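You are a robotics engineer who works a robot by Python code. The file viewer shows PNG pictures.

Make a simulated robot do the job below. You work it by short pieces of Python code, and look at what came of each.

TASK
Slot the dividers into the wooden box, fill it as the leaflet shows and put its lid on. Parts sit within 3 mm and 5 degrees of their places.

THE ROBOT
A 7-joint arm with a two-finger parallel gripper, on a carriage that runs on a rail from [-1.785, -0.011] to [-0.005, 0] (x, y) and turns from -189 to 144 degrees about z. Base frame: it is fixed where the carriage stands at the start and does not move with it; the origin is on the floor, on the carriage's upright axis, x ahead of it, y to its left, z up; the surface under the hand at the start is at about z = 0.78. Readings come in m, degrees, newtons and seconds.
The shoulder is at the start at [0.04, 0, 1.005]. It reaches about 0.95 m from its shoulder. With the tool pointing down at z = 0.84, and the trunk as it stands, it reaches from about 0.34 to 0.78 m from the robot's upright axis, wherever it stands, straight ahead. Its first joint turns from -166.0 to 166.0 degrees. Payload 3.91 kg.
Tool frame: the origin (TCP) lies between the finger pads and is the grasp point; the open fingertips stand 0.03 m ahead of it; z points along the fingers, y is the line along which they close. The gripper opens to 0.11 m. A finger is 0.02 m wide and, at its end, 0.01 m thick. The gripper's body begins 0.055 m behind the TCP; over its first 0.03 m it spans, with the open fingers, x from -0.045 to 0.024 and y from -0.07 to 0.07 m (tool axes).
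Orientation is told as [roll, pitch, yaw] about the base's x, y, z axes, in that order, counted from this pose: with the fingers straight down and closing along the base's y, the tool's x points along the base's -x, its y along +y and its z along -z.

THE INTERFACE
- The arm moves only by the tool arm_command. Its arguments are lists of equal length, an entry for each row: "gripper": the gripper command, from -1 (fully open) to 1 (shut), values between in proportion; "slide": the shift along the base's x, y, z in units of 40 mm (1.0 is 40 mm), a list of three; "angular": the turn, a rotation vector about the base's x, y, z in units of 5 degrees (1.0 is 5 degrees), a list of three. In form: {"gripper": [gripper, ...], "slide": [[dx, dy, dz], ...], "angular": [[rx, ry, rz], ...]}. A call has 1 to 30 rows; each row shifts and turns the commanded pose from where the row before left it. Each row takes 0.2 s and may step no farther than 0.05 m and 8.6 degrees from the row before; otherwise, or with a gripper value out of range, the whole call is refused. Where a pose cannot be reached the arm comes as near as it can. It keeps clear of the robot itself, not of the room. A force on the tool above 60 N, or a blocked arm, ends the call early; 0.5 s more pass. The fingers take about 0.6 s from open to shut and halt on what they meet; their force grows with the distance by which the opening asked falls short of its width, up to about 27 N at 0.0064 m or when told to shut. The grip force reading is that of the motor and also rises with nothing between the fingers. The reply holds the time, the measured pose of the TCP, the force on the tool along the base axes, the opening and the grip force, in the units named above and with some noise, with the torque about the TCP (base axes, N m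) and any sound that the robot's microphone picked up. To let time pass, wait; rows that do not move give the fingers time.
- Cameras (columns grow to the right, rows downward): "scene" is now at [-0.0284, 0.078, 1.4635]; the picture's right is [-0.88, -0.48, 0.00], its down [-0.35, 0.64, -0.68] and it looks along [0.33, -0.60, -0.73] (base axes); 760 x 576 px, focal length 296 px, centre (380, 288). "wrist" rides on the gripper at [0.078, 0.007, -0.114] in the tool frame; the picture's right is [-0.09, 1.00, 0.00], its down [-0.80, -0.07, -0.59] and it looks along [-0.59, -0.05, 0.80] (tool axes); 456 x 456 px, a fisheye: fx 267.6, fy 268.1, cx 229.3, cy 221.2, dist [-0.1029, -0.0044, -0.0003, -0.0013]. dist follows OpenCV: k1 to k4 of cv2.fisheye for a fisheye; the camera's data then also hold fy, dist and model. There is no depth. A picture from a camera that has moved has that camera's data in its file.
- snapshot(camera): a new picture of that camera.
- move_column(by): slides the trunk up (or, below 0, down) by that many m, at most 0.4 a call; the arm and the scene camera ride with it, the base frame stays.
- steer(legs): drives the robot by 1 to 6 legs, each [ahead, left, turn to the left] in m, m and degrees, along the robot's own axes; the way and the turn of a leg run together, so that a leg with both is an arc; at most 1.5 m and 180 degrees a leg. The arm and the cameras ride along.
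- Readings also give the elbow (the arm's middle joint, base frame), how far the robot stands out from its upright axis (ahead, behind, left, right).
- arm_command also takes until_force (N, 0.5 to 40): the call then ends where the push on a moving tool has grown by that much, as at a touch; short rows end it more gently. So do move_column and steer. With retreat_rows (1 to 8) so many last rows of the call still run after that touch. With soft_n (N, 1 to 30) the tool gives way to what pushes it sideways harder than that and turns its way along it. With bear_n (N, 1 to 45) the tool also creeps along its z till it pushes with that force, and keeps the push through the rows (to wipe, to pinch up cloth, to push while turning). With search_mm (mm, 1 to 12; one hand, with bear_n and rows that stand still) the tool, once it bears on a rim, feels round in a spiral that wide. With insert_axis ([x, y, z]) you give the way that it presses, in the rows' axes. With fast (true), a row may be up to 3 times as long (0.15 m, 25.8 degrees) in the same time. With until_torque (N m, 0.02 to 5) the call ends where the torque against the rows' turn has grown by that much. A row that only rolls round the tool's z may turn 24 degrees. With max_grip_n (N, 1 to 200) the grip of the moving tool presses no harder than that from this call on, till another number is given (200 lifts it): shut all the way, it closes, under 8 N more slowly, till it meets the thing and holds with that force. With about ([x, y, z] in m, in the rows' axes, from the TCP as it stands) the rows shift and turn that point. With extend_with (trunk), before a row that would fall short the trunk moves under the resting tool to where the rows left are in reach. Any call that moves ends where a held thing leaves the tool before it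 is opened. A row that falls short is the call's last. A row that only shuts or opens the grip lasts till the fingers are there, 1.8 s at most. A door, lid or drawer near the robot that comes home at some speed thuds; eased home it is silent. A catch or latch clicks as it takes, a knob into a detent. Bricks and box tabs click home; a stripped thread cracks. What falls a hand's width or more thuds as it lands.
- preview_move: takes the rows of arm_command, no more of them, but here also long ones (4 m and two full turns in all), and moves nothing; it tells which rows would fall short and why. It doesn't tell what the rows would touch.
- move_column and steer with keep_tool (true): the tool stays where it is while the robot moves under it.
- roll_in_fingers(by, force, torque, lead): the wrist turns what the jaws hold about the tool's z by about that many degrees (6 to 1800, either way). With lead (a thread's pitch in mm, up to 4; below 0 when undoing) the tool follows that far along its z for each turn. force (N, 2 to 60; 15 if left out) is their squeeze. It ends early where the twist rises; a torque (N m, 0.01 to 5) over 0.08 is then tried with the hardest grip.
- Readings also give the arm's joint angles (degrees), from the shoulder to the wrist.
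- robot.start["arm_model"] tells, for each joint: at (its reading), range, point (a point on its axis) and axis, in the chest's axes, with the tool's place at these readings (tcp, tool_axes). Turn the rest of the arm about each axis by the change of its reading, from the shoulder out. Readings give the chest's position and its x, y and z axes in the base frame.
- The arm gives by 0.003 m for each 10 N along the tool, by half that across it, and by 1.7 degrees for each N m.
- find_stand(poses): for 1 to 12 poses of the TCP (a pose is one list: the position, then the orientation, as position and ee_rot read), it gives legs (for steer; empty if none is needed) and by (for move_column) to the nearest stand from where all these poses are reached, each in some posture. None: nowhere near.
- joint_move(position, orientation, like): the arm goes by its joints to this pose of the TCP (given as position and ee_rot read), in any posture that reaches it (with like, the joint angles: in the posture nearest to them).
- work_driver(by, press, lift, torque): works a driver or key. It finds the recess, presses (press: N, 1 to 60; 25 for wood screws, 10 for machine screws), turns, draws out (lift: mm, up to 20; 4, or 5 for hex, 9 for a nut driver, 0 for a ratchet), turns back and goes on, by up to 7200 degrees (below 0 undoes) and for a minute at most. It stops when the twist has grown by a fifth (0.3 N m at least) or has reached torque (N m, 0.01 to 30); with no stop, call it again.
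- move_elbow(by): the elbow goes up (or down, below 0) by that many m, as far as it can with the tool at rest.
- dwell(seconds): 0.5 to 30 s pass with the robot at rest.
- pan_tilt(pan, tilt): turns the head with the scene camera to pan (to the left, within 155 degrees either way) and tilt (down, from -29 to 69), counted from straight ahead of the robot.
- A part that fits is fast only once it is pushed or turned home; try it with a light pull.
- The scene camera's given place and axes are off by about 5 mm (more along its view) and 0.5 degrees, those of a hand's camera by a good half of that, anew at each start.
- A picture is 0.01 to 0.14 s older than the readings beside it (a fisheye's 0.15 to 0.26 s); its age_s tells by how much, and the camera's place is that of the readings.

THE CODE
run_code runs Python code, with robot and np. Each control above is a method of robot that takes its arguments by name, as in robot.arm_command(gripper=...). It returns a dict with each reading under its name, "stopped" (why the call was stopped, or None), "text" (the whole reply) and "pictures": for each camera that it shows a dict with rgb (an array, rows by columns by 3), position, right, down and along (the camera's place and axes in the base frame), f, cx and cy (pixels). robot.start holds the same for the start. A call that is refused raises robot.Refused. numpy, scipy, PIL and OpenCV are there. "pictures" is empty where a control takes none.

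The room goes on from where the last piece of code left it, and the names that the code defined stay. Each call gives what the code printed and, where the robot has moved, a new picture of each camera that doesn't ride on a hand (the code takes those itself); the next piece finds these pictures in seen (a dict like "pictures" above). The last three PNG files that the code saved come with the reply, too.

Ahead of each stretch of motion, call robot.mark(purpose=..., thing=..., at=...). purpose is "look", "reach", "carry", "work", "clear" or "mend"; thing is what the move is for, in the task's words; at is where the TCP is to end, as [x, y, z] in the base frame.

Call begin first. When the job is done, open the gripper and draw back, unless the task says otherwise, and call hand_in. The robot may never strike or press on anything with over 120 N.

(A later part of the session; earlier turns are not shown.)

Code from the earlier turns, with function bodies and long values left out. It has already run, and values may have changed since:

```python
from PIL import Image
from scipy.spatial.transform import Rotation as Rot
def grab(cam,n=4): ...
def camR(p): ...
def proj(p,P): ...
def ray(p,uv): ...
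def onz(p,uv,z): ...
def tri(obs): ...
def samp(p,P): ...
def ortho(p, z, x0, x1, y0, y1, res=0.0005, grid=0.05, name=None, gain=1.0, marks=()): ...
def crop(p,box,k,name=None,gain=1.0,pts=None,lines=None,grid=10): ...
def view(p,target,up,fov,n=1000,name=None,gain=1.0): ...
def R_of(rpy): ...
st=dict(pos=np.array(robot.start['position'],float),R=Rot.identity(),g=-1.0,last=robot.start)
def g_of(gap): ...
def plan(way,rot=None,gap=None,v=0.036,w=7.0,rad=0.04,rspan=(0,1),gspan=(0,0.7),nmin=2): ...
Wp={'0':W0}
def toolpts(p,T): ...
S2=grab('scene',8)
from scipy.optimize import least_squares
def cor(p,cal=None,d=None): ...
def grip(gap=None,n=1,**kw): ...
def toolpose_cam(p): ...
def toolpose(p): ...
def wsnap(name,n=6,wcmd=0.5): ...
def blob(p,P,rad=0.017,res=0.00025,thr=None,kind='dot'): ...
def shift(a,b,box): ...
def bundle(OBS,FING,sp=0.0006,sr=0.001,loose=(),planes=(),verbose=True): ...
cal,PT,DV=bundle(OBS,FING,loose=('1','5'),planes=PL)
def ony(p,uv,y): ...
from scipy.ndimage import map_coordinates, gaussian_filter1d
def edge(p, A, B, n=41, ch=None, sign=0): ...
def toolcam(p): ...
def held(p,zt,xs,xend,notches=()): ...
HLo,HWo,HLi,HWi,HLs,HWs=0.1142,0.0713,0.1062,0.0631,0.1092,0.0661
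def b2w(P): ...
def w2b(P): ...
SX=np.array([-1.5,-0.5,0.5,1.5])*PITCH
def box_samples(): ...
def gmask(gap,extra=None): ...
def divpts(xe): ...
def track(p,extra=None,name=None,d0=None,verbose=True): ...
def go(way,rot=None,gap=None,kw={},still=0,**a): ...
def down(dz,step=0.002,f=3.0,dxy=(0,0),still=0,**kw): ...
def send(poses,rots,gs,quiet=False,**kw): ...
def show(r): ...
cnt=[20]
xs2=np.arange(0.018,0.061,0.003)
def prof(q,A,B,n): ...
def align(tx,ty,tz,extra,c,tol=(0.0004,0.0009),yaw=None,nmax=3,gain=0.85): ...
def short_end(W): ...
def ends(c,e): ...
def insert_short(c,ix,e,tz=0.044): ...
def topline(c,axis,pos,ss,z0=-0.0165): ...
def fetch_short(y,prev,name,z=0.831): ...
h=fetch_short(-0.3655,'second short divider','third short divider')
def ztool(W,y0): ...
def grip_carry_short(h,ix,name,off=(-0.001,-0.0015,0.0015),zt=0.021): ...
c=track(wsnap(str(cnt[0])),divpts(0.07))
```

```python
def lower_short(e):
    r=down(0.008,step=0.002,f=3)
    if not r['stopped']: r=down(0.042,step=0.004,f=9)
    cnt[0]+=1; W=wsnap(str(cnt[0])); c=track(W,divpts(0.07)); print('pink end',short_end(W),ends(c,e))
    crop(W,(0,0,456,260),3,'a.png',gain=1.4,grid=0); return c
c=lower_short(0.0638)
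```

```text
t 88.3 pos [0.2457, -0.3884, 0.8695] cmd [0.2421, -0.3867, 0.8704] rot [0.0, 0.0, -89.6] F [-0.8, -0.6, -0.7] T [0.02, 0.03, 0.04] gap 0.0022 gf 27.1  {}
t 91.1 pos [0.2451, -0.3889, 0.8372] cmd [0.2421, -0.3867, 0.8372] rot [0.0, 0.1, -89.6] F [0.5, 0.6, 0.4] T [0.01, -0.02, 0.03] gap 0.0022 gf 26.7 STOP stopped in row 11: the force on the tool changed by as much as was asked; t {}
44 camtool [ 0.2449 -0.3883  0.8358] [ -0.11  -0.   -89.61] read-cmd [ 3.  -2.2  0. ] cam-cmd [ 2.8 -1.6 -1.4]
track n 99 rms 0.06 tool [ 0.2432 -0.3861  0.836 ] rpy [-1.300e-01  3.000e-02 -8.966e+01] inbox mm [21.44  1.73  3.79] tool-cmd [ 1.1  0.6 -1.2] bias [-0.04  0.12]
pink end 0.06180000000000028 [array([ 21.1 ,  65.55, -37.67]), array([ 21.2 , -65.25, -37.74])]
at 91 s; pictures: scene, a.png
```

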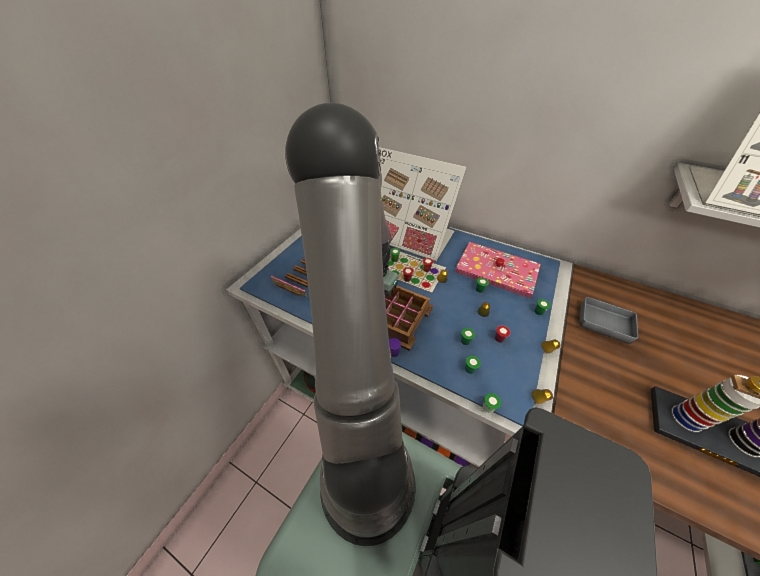

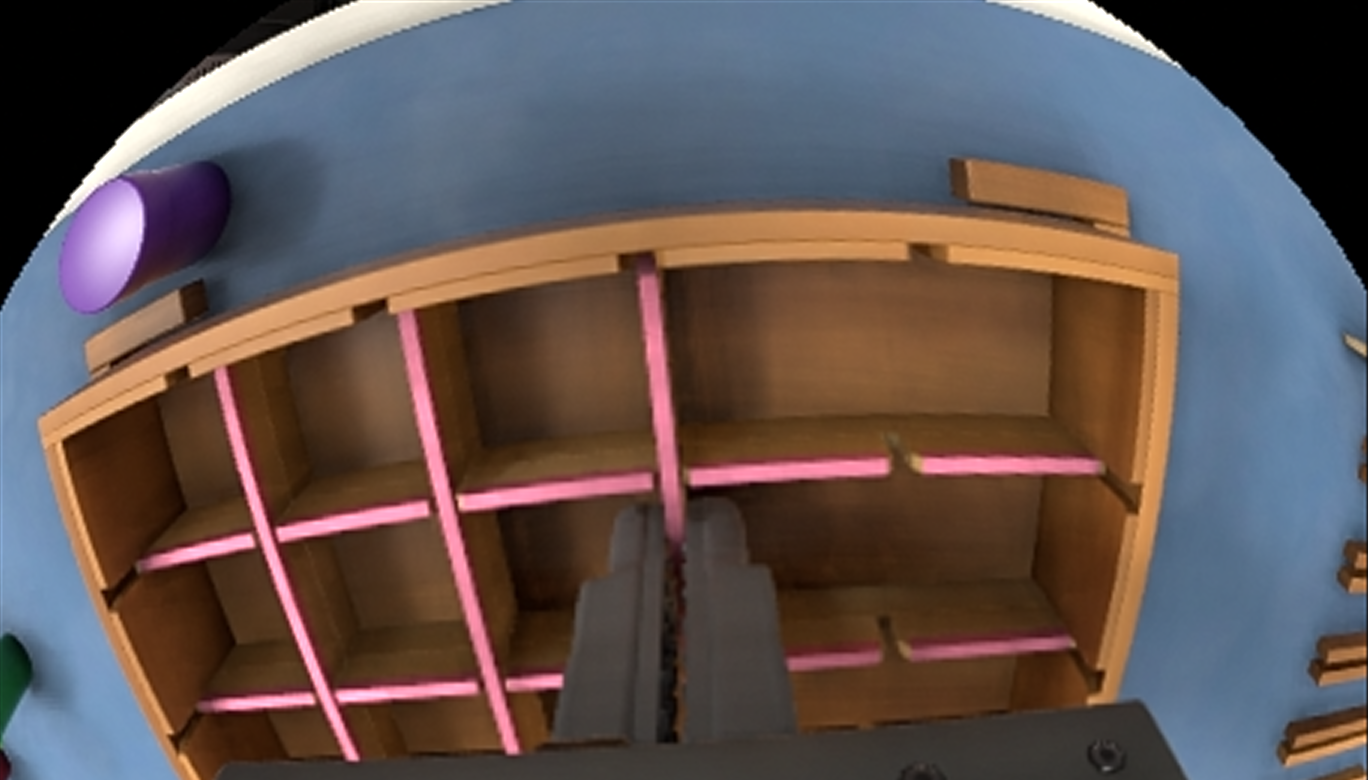

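```python
print('short2',topline(c,'x',SX[1],[0.05,0.04,0.03,0.005,-0.005,-0.03]))
h=fetch_short(-0.3245,'third short divider','fourth short divider')
```

```text
short2 [-15.  -15.1 -15.  -15.2 -15.1 -15.1]
t 91.6 pos [0.2451, -0.3889, 0.8371] cmd [0.2421, -0.3867, 0.8372] rot [0.0, 0.1, -89.6] F [-0.4, -0.3, -0.1] T [-0.02, -0.02, 0.0] gap 0.0201 gf 0.2  {'mean force': [0.03, -0.12, 0.53]}
t 96.5 pos [0.5121, -0.3267, 0.8299] cmd [0.5105, -0.3245, 0.831] rot [-0.2, 0.2, 0.0] F [-0.5, -0.3, -0.9] T [0.02, -0.02, -0.01] gap 0.0201 gf 0.1  {'mean force': [0.23, -0.26, -0.28]}
[39.2, 43.8, 6.8, 90.2, -6.8, 46.5, -29.6]
45 camtool [ 0.5134 -0.3263  0.8288] [-0.27  0.21  0.02] read-cmd [ 1.6 -2.2 -1.1] cam-cmd [ 2.9 -1.8 -2.2]
y0 -0.31 mm slope -0.31 deg width 3.28 end 66.10 notch edges []
end 0.06605000000000036
at 97 s; pictures: scene, a.png
```

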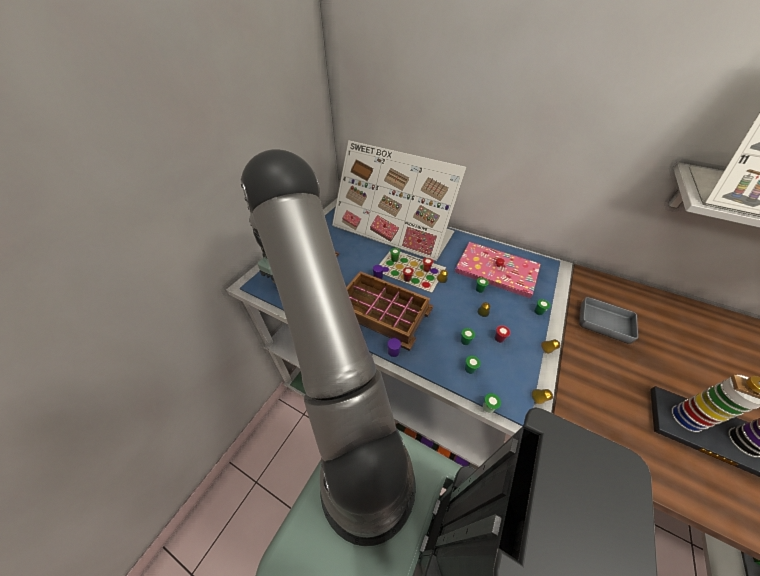

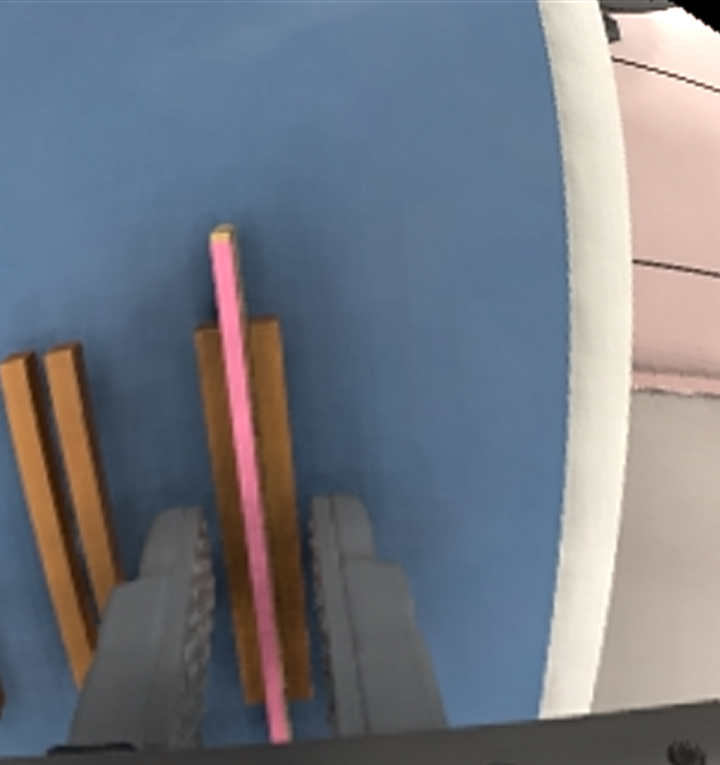

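```python
c,e=grip_carry_short(h,3,'fourth short divider',off=(-0.001,0.0,0.0015),zt=0.018)
```

```text
t 97.1 pos [0.5123, -0.3268, 0.8298] cmd [0.5105, -0.3245, 0.831] rot [-0.2, 0.2, 0.0] F [0.6, 1.3, -0.1] T [0.03, -0.02, 0.01] gap 0.0023 gf 27.3  {'mean force': [-0.15, -0.43, 0.29]}
t 101.6 pos [0.2865, -0.3912, 0.8791] cmd [0.2855, -0.3886, 0.8802] rot [0.0, 0.1, -90.0] F [0.5, 0.7, -0.5] T [0.0, 0.0, -0.03] gap 0.0023 gf 26.7  {'mean force': [0.04, 0.0, -0.03]}
[46.2, 26.5, -14.1, 113.5, 9.6, 41.0, 23.9]
46 camtool [ 0.2857 -0.3898  0.8789] [-3.000e-02  5.000e-02 -9.004e+01] read-cmd [ 1.  -2.6 -1.1] cam-cmd [ 0.2 -1.2 -1.3]
track n 117 rms 0.06 tool [ 0.2851 -0.3899  0.8794] rpy [-4.000e-02 -1.900e-01 -9.006e+01] inbox mm [63.31 -2.32 47.16] tool-cmd [-0.3 -1.3 -0.8] bias [-0.1   0.19]
y0 -0.26 mm slope 0.24 deg width 3.27 end 67.81 notch edges []
end 0.0659333333333337 [array([63.5 , 63.47,  5.44]), array([ 62.67, -67.32,   5.88])]
at 102 s; pictures: scene, a.png, b.png
```

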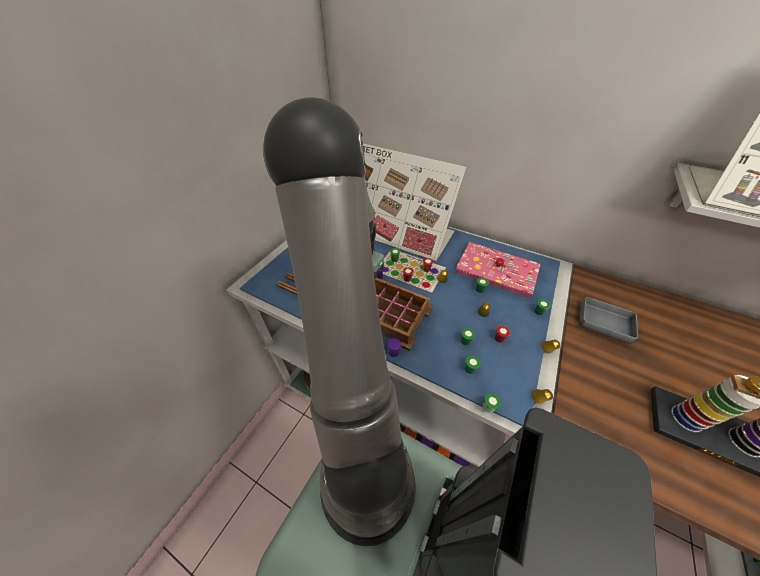

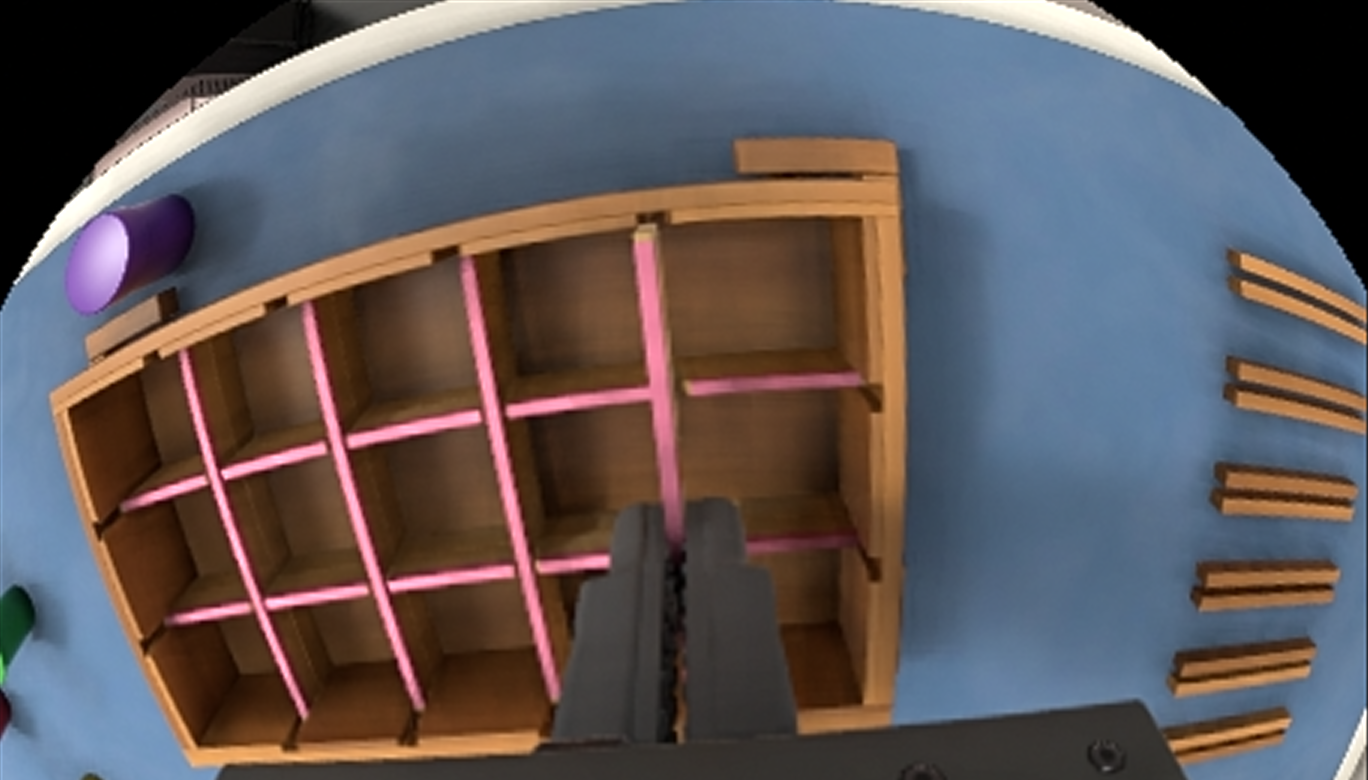

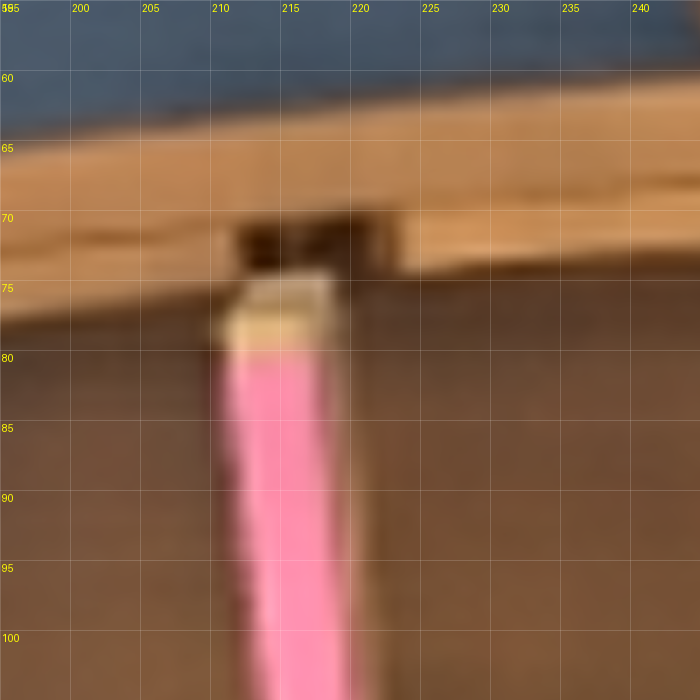

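```python
go([st['pos']+[0.0011,0.0011,-0.0025]],rot=[0,0,-89.25],still=2)
cnt[0]+=1; c=track(wsnap(str(cnt[0])),divpts(0.07)); E=ends(c,e); print(E)
if 64.6<E[0][1]<65.4 and abs(E[0][0]-64.65)<1.2 and abs(E[1][0]-64.65)<1.2: c=lower_short(e)
```

```text
t 102.5 pos [0.288, -0.391, 0.8765] cmd [0.2866, -0.3875, 0.8777] rot [0.0, 0.0, -89.4] F [0.0, 0.0, -0.2] T [-0.02, 0.0, 0.0] gap 0.0023 gf 27.5  {'mean force': [0.11, 0.23, -0.29]}
47 camtool [ 0.2881 -0.3897  0.8759] [-1.40e-01  8.00e-02 -8.94e+01] read-cmd [ 1.4 -3.5 -1.2] cam-cmd [ 1.6 -2.2 -1.8]
track n 115 rms 0.07 tool [ 0.2867 -0.3892  0.8766] rpy [ -0.09  -0.13 -89.55] inbox mm [64.92 -1.61 44.4 ] tool-cmd [ 0.2 -1.7 -1.1] bias [-0.13  0.21]
[array([64.48, 64.22,  2.75]), array([ 64.82, -66.58,   3.05])]
at 103 s; pictures: scene
```

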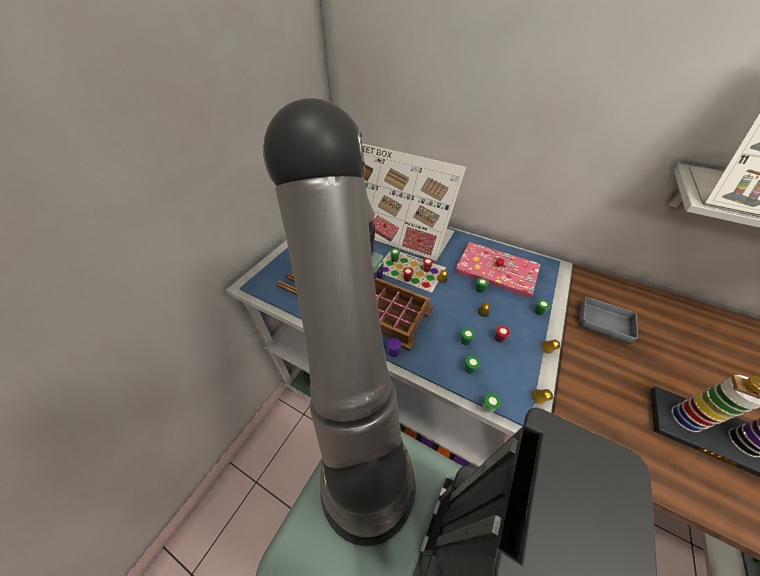

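```python
p0=st['pos'].copy()
P=[p0+[0,0.0005,-0.0004],p0+[0,0.0005,-0.001]]+[p0+[0,0.0005,-z] for z in(0.002,0.004,0.006,0.008)]
r=send(P,[st['R']]*len(P),[1]*len(P),until_force=3)
if not r['stopped']: r=down(0.042,step=0.004,f=9)
cnt[0]+=1; W=wsnap(str(cnt[0])); c=track(W,divpts(0.07)); print(ends(c,e),short_end(W))
crop(W,(0,0,456,260),3,'a.png',gain=1.4,grid=0)
```

```text
t 104.2 pos [0.2881, -0.3883, 0.8738] cmd [0.2866, -0.387, 0.8738] rot [0.0, 0.0, -89.4] F [-0.4, -0.3, -0.2] T [-0.03, 0.01, 0.02] gap 0.0023 gf 27.4 STOP stopped in row 6: the force on the tool changed by as much as was asked; th {}
48 camtool [ 0.2878 -0.3887  0.8738] [ 7.000e-02 -8.000e-02 -8.952e+01] read-cmd [ 1.5 -1.3  0. ] cam-cmd [ 1.2 -1.7  0. ]
track n 114 rms 0.08 tool [ 0.2871 -0.3878  0.8734] rpy [ -0.15  -0.15 -89.58] inbox mm [65.31 -0.28 41.18] tool-cmd [ 0.6 -0.8 -0.4] bias [-0.18  0.14]
[array([64.87, 65.55, -0.49]), array([ 65.15, -65.25,  -0.16])] 0.06450000000000036
at 104 s; pictures: scene, a.png
```

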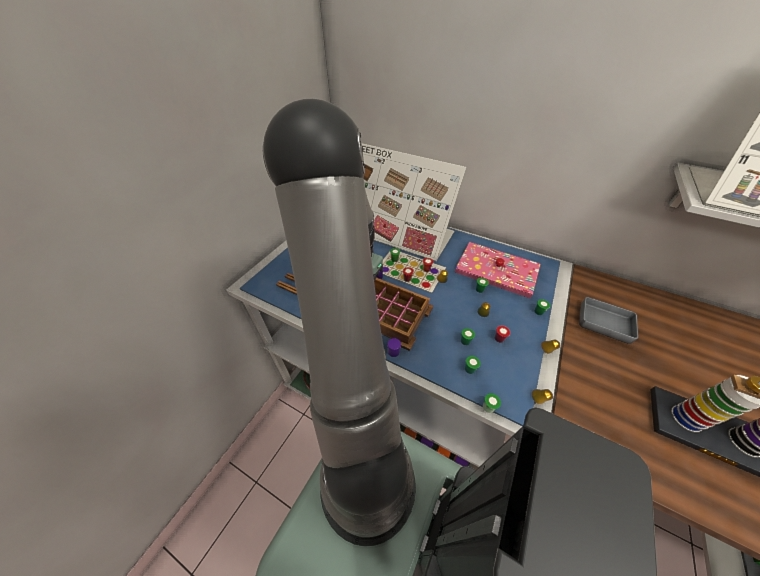

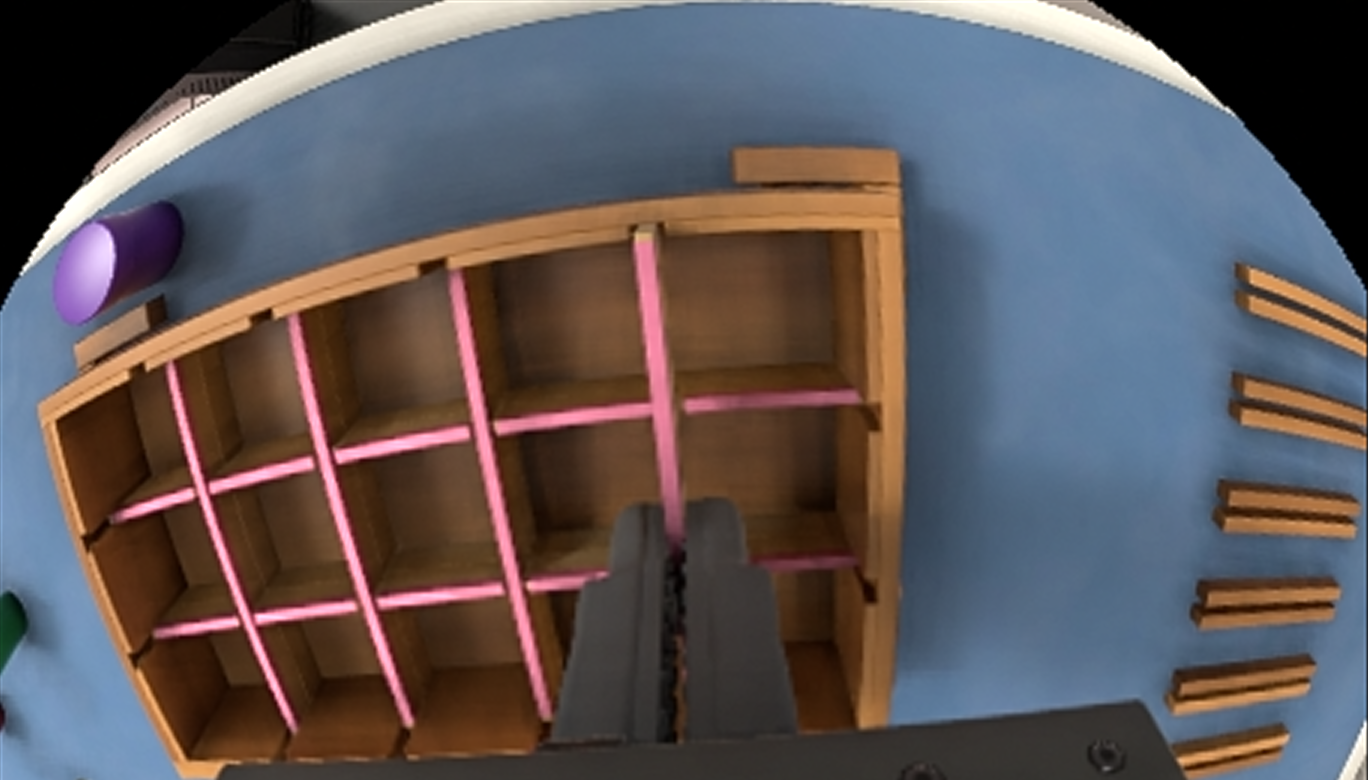

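```python
p0=st['pos'].copy()
P=[p0+[-0.0002,-0.0008,0],p0+[-0.0003,-0.0009,-0.001]]+[p0+[-0.0003,-0.0009,-z] for z in(0.002,0.004,0.006,0.008)]
r=send(P,[st['R']]*len(P),[1]*len(P),until_force=4)
if not r['stopped']: r=down(0.040,step=0.004,f=9)
cnt[0]+=1; W=wsnap(str(cnt[0])); c=track(W,divpts(0.07)); print(ends(c,e),short_end(W))
crop(W,(0,0,456,260),3,'a.png',gain=1.4,grid=0)
```

```text
t 105.8 pos [0.2879, -0.3896, 0.8667] cmd [0.2863, -0.3879, 0.8658] rot [0.0, -0.1, -89.5] F [-0.3, -0.5, 0.4] T [-0.01, -0.02, -0.01] gap 0.0023 gf 27.6  {}
t 108.3 pos [0.2867, -0.3916, 0.8342] cmd [0.2863, -0.3879, 0.8342] rot [0.1, 0.0, -89.5] F [0.4, 0.0, 0.6] T [0.04, 0.0, -0.03] gap 0.0023 gf 27.0 STOP stopped in row 10: the force on the tool changed by as much as was asked; t {}
49 camtool [ 0.2857 -0.3895  0.8354] [-1.200e-01  1.000e-02 -8.958e+01] read-cmd [ 0.4 -3.7  0. ] cam-cmd [-0.5 -1.6  1.2]
track n 86 rms 0.06 tool [ 0.2863 -0.3886  0.8346] rpy [ -0.15  -0.   -89.57] inbox mm [64.48 -1.06  2.45] tool-cmd [ 0.  -0.7  0.4] bias [-0.11  0.2 ]
[array([ 64.03,  64.87, -39.05]), array([ 64.32, -65.93, -39.05])] 0.06430000000000036
at 108 s; pictures: scene, a.png
```

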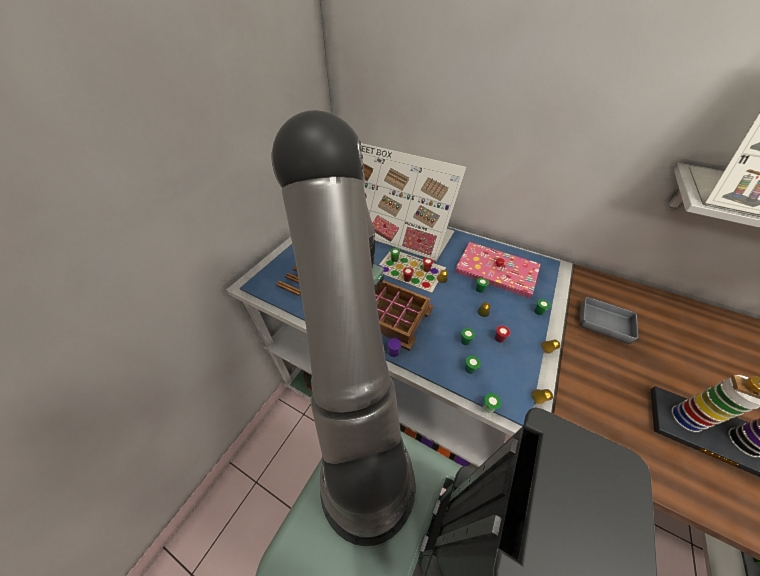

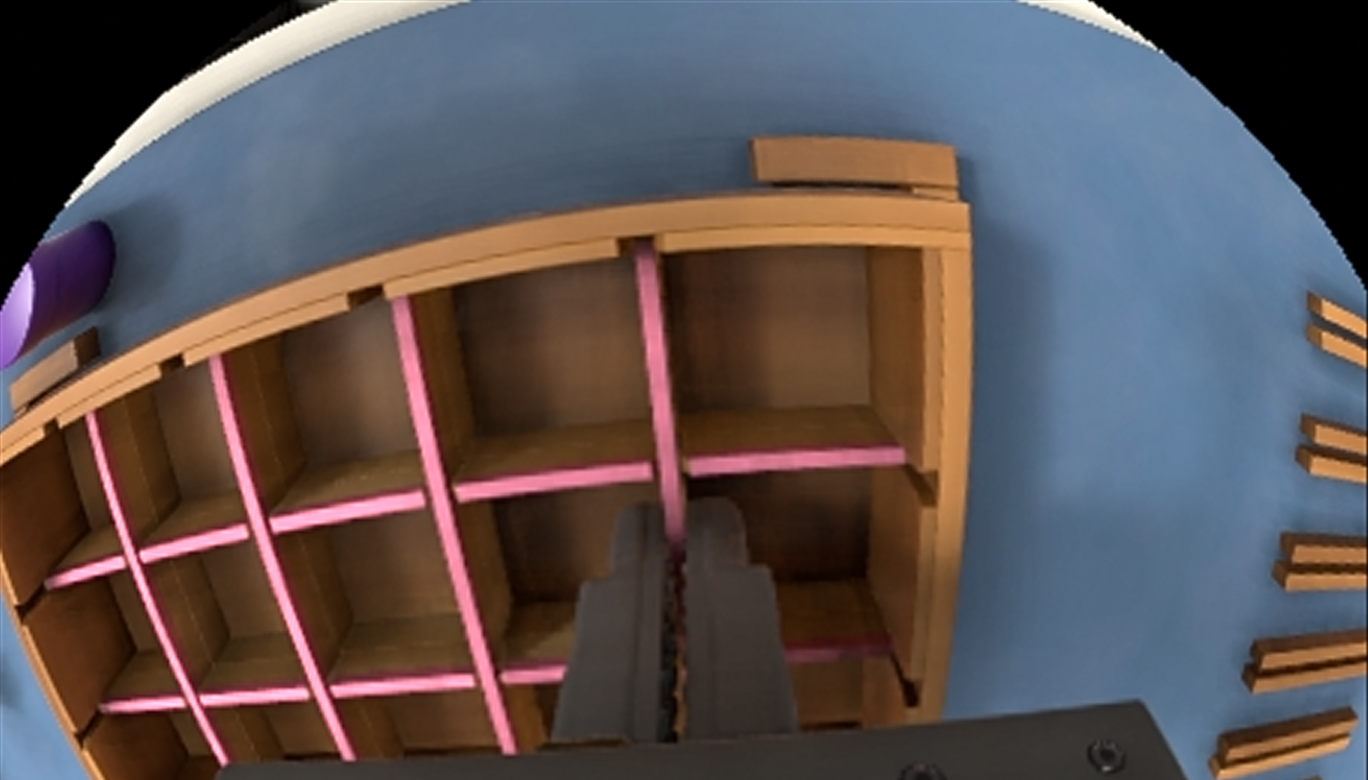

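```python
TC={}
for n,ex in(('5',0.107),('6b',0.107),('7b',0.107),('15',0.11),('25',0.07),('34',0.07),('39',0.07),('37',0.07),('32',0.07)):
    TC[n]=track(Wp[n],divpts(ex),d0=DV['5'] if n=='5' else None,verbose=False)
def sideview(c,P,name=None,half=0.035,n=420,gain=1.5,zs=(0.783,0.79,0.80,0.81,0.82,0.83)):
    P=np.array(P,float); a=P-c['position']; D=np.linalg.norm(a); a/=D; r=np.cross(a,[0,0,1.]); r/=np.linalg.norm(r); d=np.cross(a,r)
    g=np.linspace(-half,half,n); U,V=np.meshgrid(g,g)
    I=Image.fromarray(np.clip(samp(c,P+U[...,None]*r+V[...,None]*d)*gain,0,255).astype(np.uint8))
    return I
def tile(ims,cols,name):
    w,h=ims[0].size; rows=(len(ims)+cols-1)//cols; T=Image.new('RGB',(w*cols,h*rows))
    for i,I in enumerate(ims): T.paste(I,((i%cols)*w,(i//cols)*h))
    T.save(name)
tile([sideview(TC['6b'],(0.125,-0.595,0.805)),sideview(TC['6b'],(0.212,-0.539,0.805)),sideview(TC['6b'],(0.289,-0.603,0.805)),sideview(TC['6b'],(0.297,-0.508,0.805)),
sideview(TC['39'],(0.134,-0.287,0.805)),sideview(TC['32'],(-0.015,-0.42,0.805)),sideview(TC['25'],(-0.09,-0.465,0.805)),sideview(TC['15'],(0.134,-0.287,0.805)),sideview(TC['5'],(0.125,-0.595,0.805))],3,'a.png')
```

```text
at 108 s; pictures: a.png
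```

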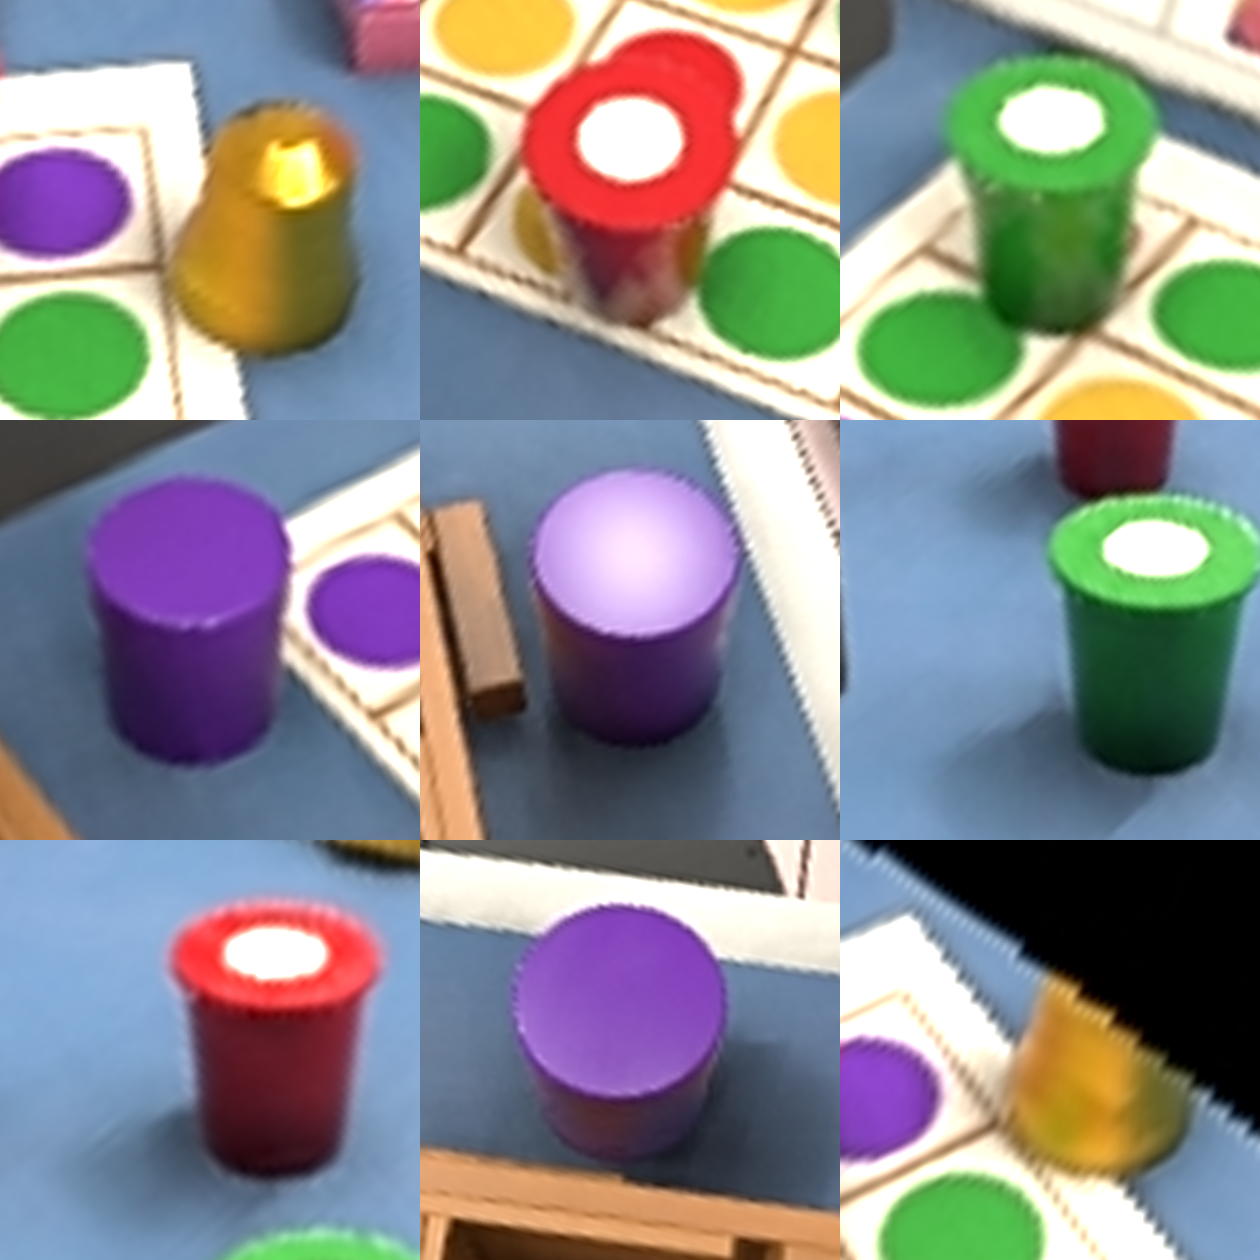

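```python
def circ_fit(views,X,r,arc=None,w=0.003,fixz=False,fixr=False,ch=None,iters=3,sign=0):
    X=np.array(X,float); x=np.r_[X,r]
    for it in range(iters):
        M=[]
        for c in views:
            a0=np.arctan2(c['position'][1]-x[1],c['position'][0]-x[0])
            angs=np.radians(np.arange(0,360,10)) if arc is None else a0+np.radians(np.arange(arc[0],arc[1]+1,8))
            for a in angs:
                n=np.array([np.cos(a),np.sin(a),0]); P=x[:3]+n*x[3]
                uv=proj(c,P)
                if not(3<uv[0]<c['rgb'].shape[1]-4 and 3<uv[1]<c['rgb'].shape[0]-4): continue
                if c.get('mask') is not None and c['mask'][int(uv[1]),int(uv[0])]: continue
                t=np.linspace(-w,w,31); uv=proj(c,P+t[:,None]*n)
                v=np.stack([map_coordinates(c['rgb'][...,k],[uv[:,1],uv[:,0]],order=3,prefilter=False,mode='nearest') for k in range(3)],-1)
                g=np.linalg.norm(np.gradient(v,axis=0),axis=1) if ch is None else -np.gradient(v@np.array(ch,float))
                i=np.argmax(g[2:-2])+2; ww=np.clip(g-0.6*g[i],0,None)*(np.abs(t-t[i])<0.0012)
                if ww.sum()<=0: continue
                M.append((c,proj(c,P+n*(t*ww).sum()/ww.sum())))
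        def res(y):
            z=X[2] if fixz else y[2]; rr=r if fixr else y[3]; out=[]
            for c in views:
                UV=np.array([m[1] for m in M if m[0] is c])
                if len(UV): Q=onz(c,UV,z); out.append((np.hypot(Q[:,0]-y[0],Q[:,1]-y[1])-rr)/0.0002)
            return np.r_[np.concatenate(out),(y[2]-X[2])*(1e5 if fixz else 10),(y[3]-r)*(1e5 if fixr else 10)]
        s=least_squares(res,x,x_scale=0.001,loss='cauchy'); x=s.x; w=max(0.0018,w*0.7)
    return x,np.median(np.abs(s.fun))*0.2
V=[TC[n] for n in('6b','7b','15','25','34','39','37')]
print([onz(TC['25'],np.array([175.5,33.3]),0.8247).round(4),onz(TC['15'],np.array([335.5,47]),0.8247).round(4)])
Xp,_=tri([(TC['25'],np.array([175,33.3])),(TC['15'],np.array([335.7,47.2])),(TC['39'],np.array([69,64.3]))]); print(Xp)
xt,e=circ_fit(V,Xp,0.0155); print('purple top',xt.round(4),e)
xb,e=circ_fit([TC[n] for n in('34','39','37')],[xt[0],xt[1],0.786],0.015,arc=(-80,80)); print('purple bottom',xb.round(4),e)
for nm,P in(('g',PT['gtop']),('rA',PT['rtopA']),('rB',PT['rtopB'])):
    x,e=circ_fit([TC['5'],TC['6b'],TC['7b']],P,0.0082); print(nm,'dot',x.round(4),e)
    x2,e=circ_fit([TC['5'],TC['6b'],TC['7b']],x[:3],0.0163); print(nm,'flange',x2.round(4),e)
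xg,e=circ_fit([TC['5'],TC['6b'],TC['7b']],[x2[0],x2[1],0.786],0.012,arc=(-70,70)); print('rB bottom',xg.round(4),e)
```

```text
[array([ 0.1341, -0.2873,  0.8247]), array([ 0.1329, -0.2875,  0.8247])]
[ 0.13327152 -0.28695588  0.82512816]
purple top [ 0.1321 -0.2859  0.8239  0.0161] 0.31437190184236025
purple bottom [ 0.1338 -0.2862  0.7901  0.015 ] 0.2064269800989248
g dot [ 0.2879 -0.6019  0.8252  0.0081] 0.14708687531204098
g flange [ 0.2874 -0.6008  0.8257  0.0172] 0.42941689346664114
rA dot [ 0.2118 -0.5385  0.825   0.0081] 0.09916052420697215
rA flange [ 0.2119 -0.5382  0.8246  0.017 ] 0.3180311614721949
rB dot [ 0.1751 -0.6097  0.8251  0.0081] 0.1699130171820022
rB flange [ 0.1751 -0.6093  0.8247  0.017 ] 0.2669202359910777
rB bottom [ 0.1773 -0.61    0.7892  0.0146] 0.35547643949988567
at 108 s; pictures: none, as the robot has not moved
```

```python
def wdot(c,uv,rad=0.013,z=0.825):
    Q,d=blob(c,onz(c,np.array(uv,float),z),rad=rad); Q,d=blob(c,Q,rad=rad); return Q,d
K=[]
for P,uv in(((0.2881,-0.6022,0.825),(394.7,250.2)),((0.2118,-0.5385,0.825),(407.6,270)),((0.1751,-0.6097,0.825),(427.7,260))):
    Q,d=wdot(S2,uv); K.append((np.array(P),proj(S2,Q)))
for k,uv in(('d01',(403.7,259.1)),('d02',(413.5,262.7)),('d11',(399.2,265.5)),('d21',(394.8,272.1)),('d14',(430,276.5)),('d24',(425.6,283.6))):
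    Q,d=blob(S2,onz(S2,np.array(uv),0.787)); K.append((PT[k],proj(S2,Q)))
Q,d=blob(S2,onz(S2,np.array([393.8,342.6]),0.825),rad=0.024,thr=22); print(Q,d); K.append((np.array([0.1333,-0.2867,0.825]),np.array([393.8,342.7])))
K.append((b2w([-HLo,-HWo,0]),np.array([429.8,297.3]))); K.append((b2w([-HLo,HWo,0]),np.array([408.5,335.6])))
for k,uv in(('s4n',(304,289.7)),('s4f',(270.3,275)),('s3f',(279.4,267.6)),('s2f',(287.6,259.8))): K.append((PT[k]+[0,0,0.002],np.array(uv)))
SW={}
for nm,uvs,guess in(('gA',{'25':(46.3,208.7),'34':(23,211.5)},(467.9,332.5)),('gB',{'25':(7.7,152.3),'32':(26,239)},(473,361)),('rC',{'25':(27,248.3),'34':(11,246)},(503.2,329.8))):
    pass
for nm,L,suv in(('gA',(('25',(46.3,208.7)),('34',(23,211.5)),('32',(26.5,239))),(467.9,332.5)),('gB',(('25',(7.7,152.3)),),(473,361)),('rC',(('25',(27,248.3)),('34',(11,246))),(503.2,329.8))):
    Qs=[wdot(TC[n],uv)[0] for n,uv in L]; print(nm,np.round(Qs,4)); Q,d=wdot(S2,suv); K.append((np.mean(Qs,0),proj(S2,Q)))
def scor(p,x):
    q=dict(p); q['position']=p['position']+x[:3]; q['right'],q['down'],q['along']=camR(p)@Rot.from_rotvec(x[3:]).as_matrix().T; return q
s=least_squares(lambda x:np.r_[np.concatenate([(proj(scor(S2,x),P)-uv)/0.35 for P,uv in K]),x[:3]/0.006,x[3:]/0.01],np.zeros(6),x_scale=0.001,loss='soft_l1')
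SCAL=s.x; print((s.x[:3]*1e3).round(1),np.degrees(s.x[3:]).round(2),(s.fun[:-6]*0.35).round(1).reshape(-1,2).tolist())
SC=scor(S2,SCAL)
for nm,uv in dict(g0=(394.7,250.2),rA=(407.6,270),rB=(427.7,260),gA=(467.9,332.5),gB=(473,361),rC=(503.2,329.8),gC=(492.6,400),gD=(482.4,280.4),gE=(543.6,302.6)).items():
    SW[nm],d=wdot(SC,uv); print(nm,SW[nm].round(4),round(d,4))
ortho(SC,0.787,-0.27,0.35,-0.86,-0.22,res=0.0005,grid=0.05,name='a.png',gain=1.2,marks=list(SW.values()))
```

```text
[ 0.13481479 -0.29345368  0.825     ] 0.030989367960907118
gA [[-0.0176 -0.4039  0.825 ]
 [-0.0183 -0.4033  0.825 ]
 [-0.018  -0.4025  0.825 ]]
gB [[-0.0516 -0.332   0.825 ]]
rC [[-0.0933 -0.4547  0.825 ]
 [-0.0944 -0.4537  0.825 ]]
[ 2.8 -0.1 -9. ] [0.17 0.24 0.01] [[0.2, 0.1], [0.2, -0.0], [0.2, -0.0], [0.3, 0.0], [0.2, -0.1], [0.3, 0.1], [0.1, 0.0], [0.3, 0.1], [0.3, 0.0], [-0.1, -0.3], [0.3, 0.4], [0.2, 0.3], [0.1, 0.9], [-0.5, 0.3], [-0.6, -0.3], [-0.4, -0.0], [-0.7, -0.1], [-0.8, -0.6], [-0.9, -0.1]]
g0 [ 0.289  -0.6023  0.825 ] 0.0174
rA [ 0.2122 -0.5381  0.825 ] 0.0181
rB [ 0.1755 -0.6092  0.825 ] 0.0176
gA [-0.0196 -0.4037  0.825 ] 0.0175
gB [-0.0538 -0.3313  0.825 ] 0.0171
rC [-0.096  -0.4549  0.825 ] 0.0178
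gC [-0.1182 -0.2607  0.825 ] 0.0169
gD [-0.0013 -0.6037  0.825 ] 0.0174
gE [-0.1739 -0.6006  0.825 ] 0.0172
at 108 s; pictures: a.png
```

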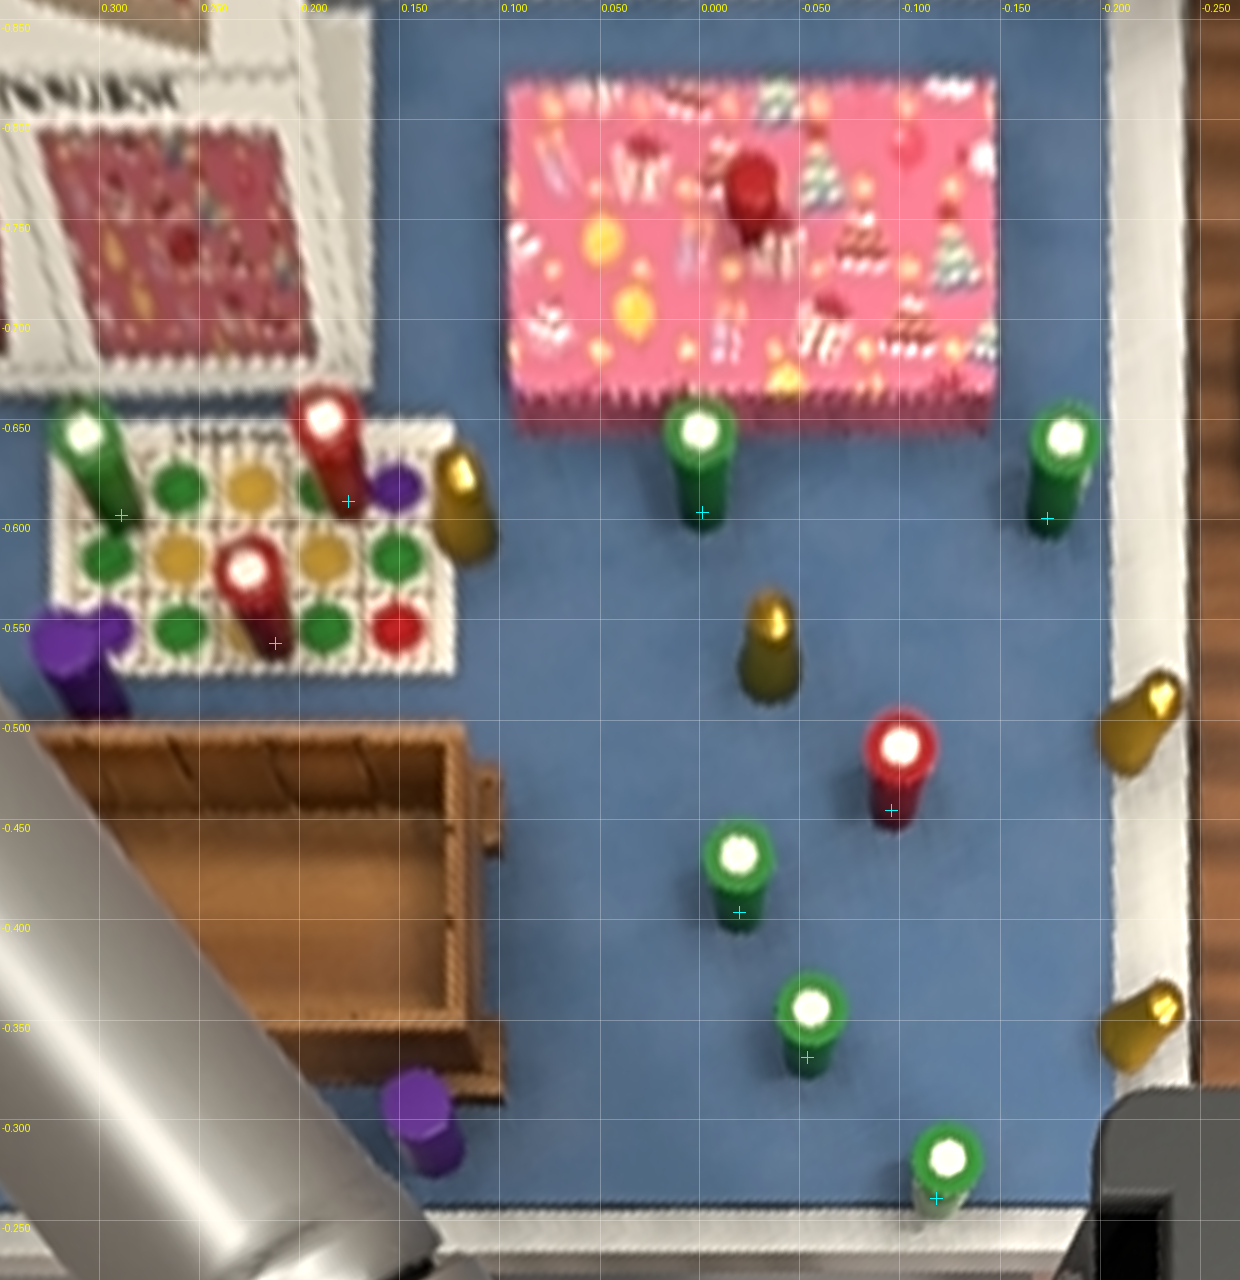

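```python
SW.update(yA=np.array([0.1165,-0.591,0.825]),yB=np.array([-0.035,-0.523,0.825]),yC=np.array([-0.213,-0.487,0.825]),yD=np.array([-0.213,-0.339,0.825]),pB=np.array([0.1333,-0.2867,0.825]))
Xp,e_=tri([(TC['5'],np.array([150.3,139.7])),(TC['6b'],np.array([138.2,235.3]))]); x,e_=circ_fit([TC['5'],TC['6b']],[Xp[0],Xp[1],0.825],0.016,fixz=True); print(x.round(4)); SW['pA']=x[:3]
def prev(P,rpy):
    d=(np.array(P)-st['pos'])/0.04; a=np.degrees((R_of(rpy)*st['R'].inv()).as_rotvec())/5
    return robot.preview_move(gripper=[st['g']],slide=[d.tolist()],angular=[a.tolist()])['text']
for k in('gC','yD','yC','gE','gB','pB'): print(k,prev(SW[k]+[0,0,0.022],[0,0,-90]))
robot.mark(purpose='clear',thing='fourth short divider',at=[0.286,-0.388,0.89])
r=grip(0.02,n=1)
robot.mark(purpose='reach',thing='green sweet',at=[0.288,-0.602,0.847])
p0=st['pos'].copy()
r=go([(p0[0],p0[1],0.905),(0.2875,-0.602,0.905),(0.2875,-0.602,0.866)],rot=[0,0,-89.7],gap=0.05,gspan=(0.25,0.7),still=2,v=0.032)
cnt[0]+=1; W=wsnap(str(cnt[0])); crop(W,(0,0,456,260),3,'a.png',gain=1.2,grid=0)
c=cor(W); Q,d=wdot(c,proj(c,SW['g0'])); print(Q,d,(Q-c['t'])@c['Rt'])
```

```text
[ 0.2989 -0.5052  0.825   0.0161]
gC every row is in reach
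yD every row is in reach
yC every row is in reach
gE every row is in reach
gB every row is in reach
pB every row is in reach
t 109.3 pos [0.2867, -0.3916, 0.8342] cmd [0.2863, -0.3879, 0.8342] rot [0.1, 0.0, -89.5] F [0.2, -0.3, 0.3] T [-0.01, -0.06, -0.01] gap 0.0204 gf 0.0  {'mean force': [-0.02, -0.2, 0.29]}
t 112.3 pos [0.2879, -0.603, 0.8681] cmd [0.2875, -0.602, 0.866] rot [0.0, 0.3, -89.9] F [0.4, -0.5, 0.4] T [0.0, 0.0, 0.01] gap 0.0491 gf 0.0  {'mean force': [0.07, 0.17, -0.01]}
50 camtool [ 0.2864 -0.6045  0.8673] [-1.000e-02  2.200e-01 -8.997e+01] read-cmd [ 0.4 -1.   2.1] cam-cmd [-1.1 -2.5  1.3]
[ 0.28945745 -0.60004735  0.825     ] 0.016064549175856393 [0.00237688 0.0016327  0.04201183]
at 112 s; pictures: scene, a.png
```

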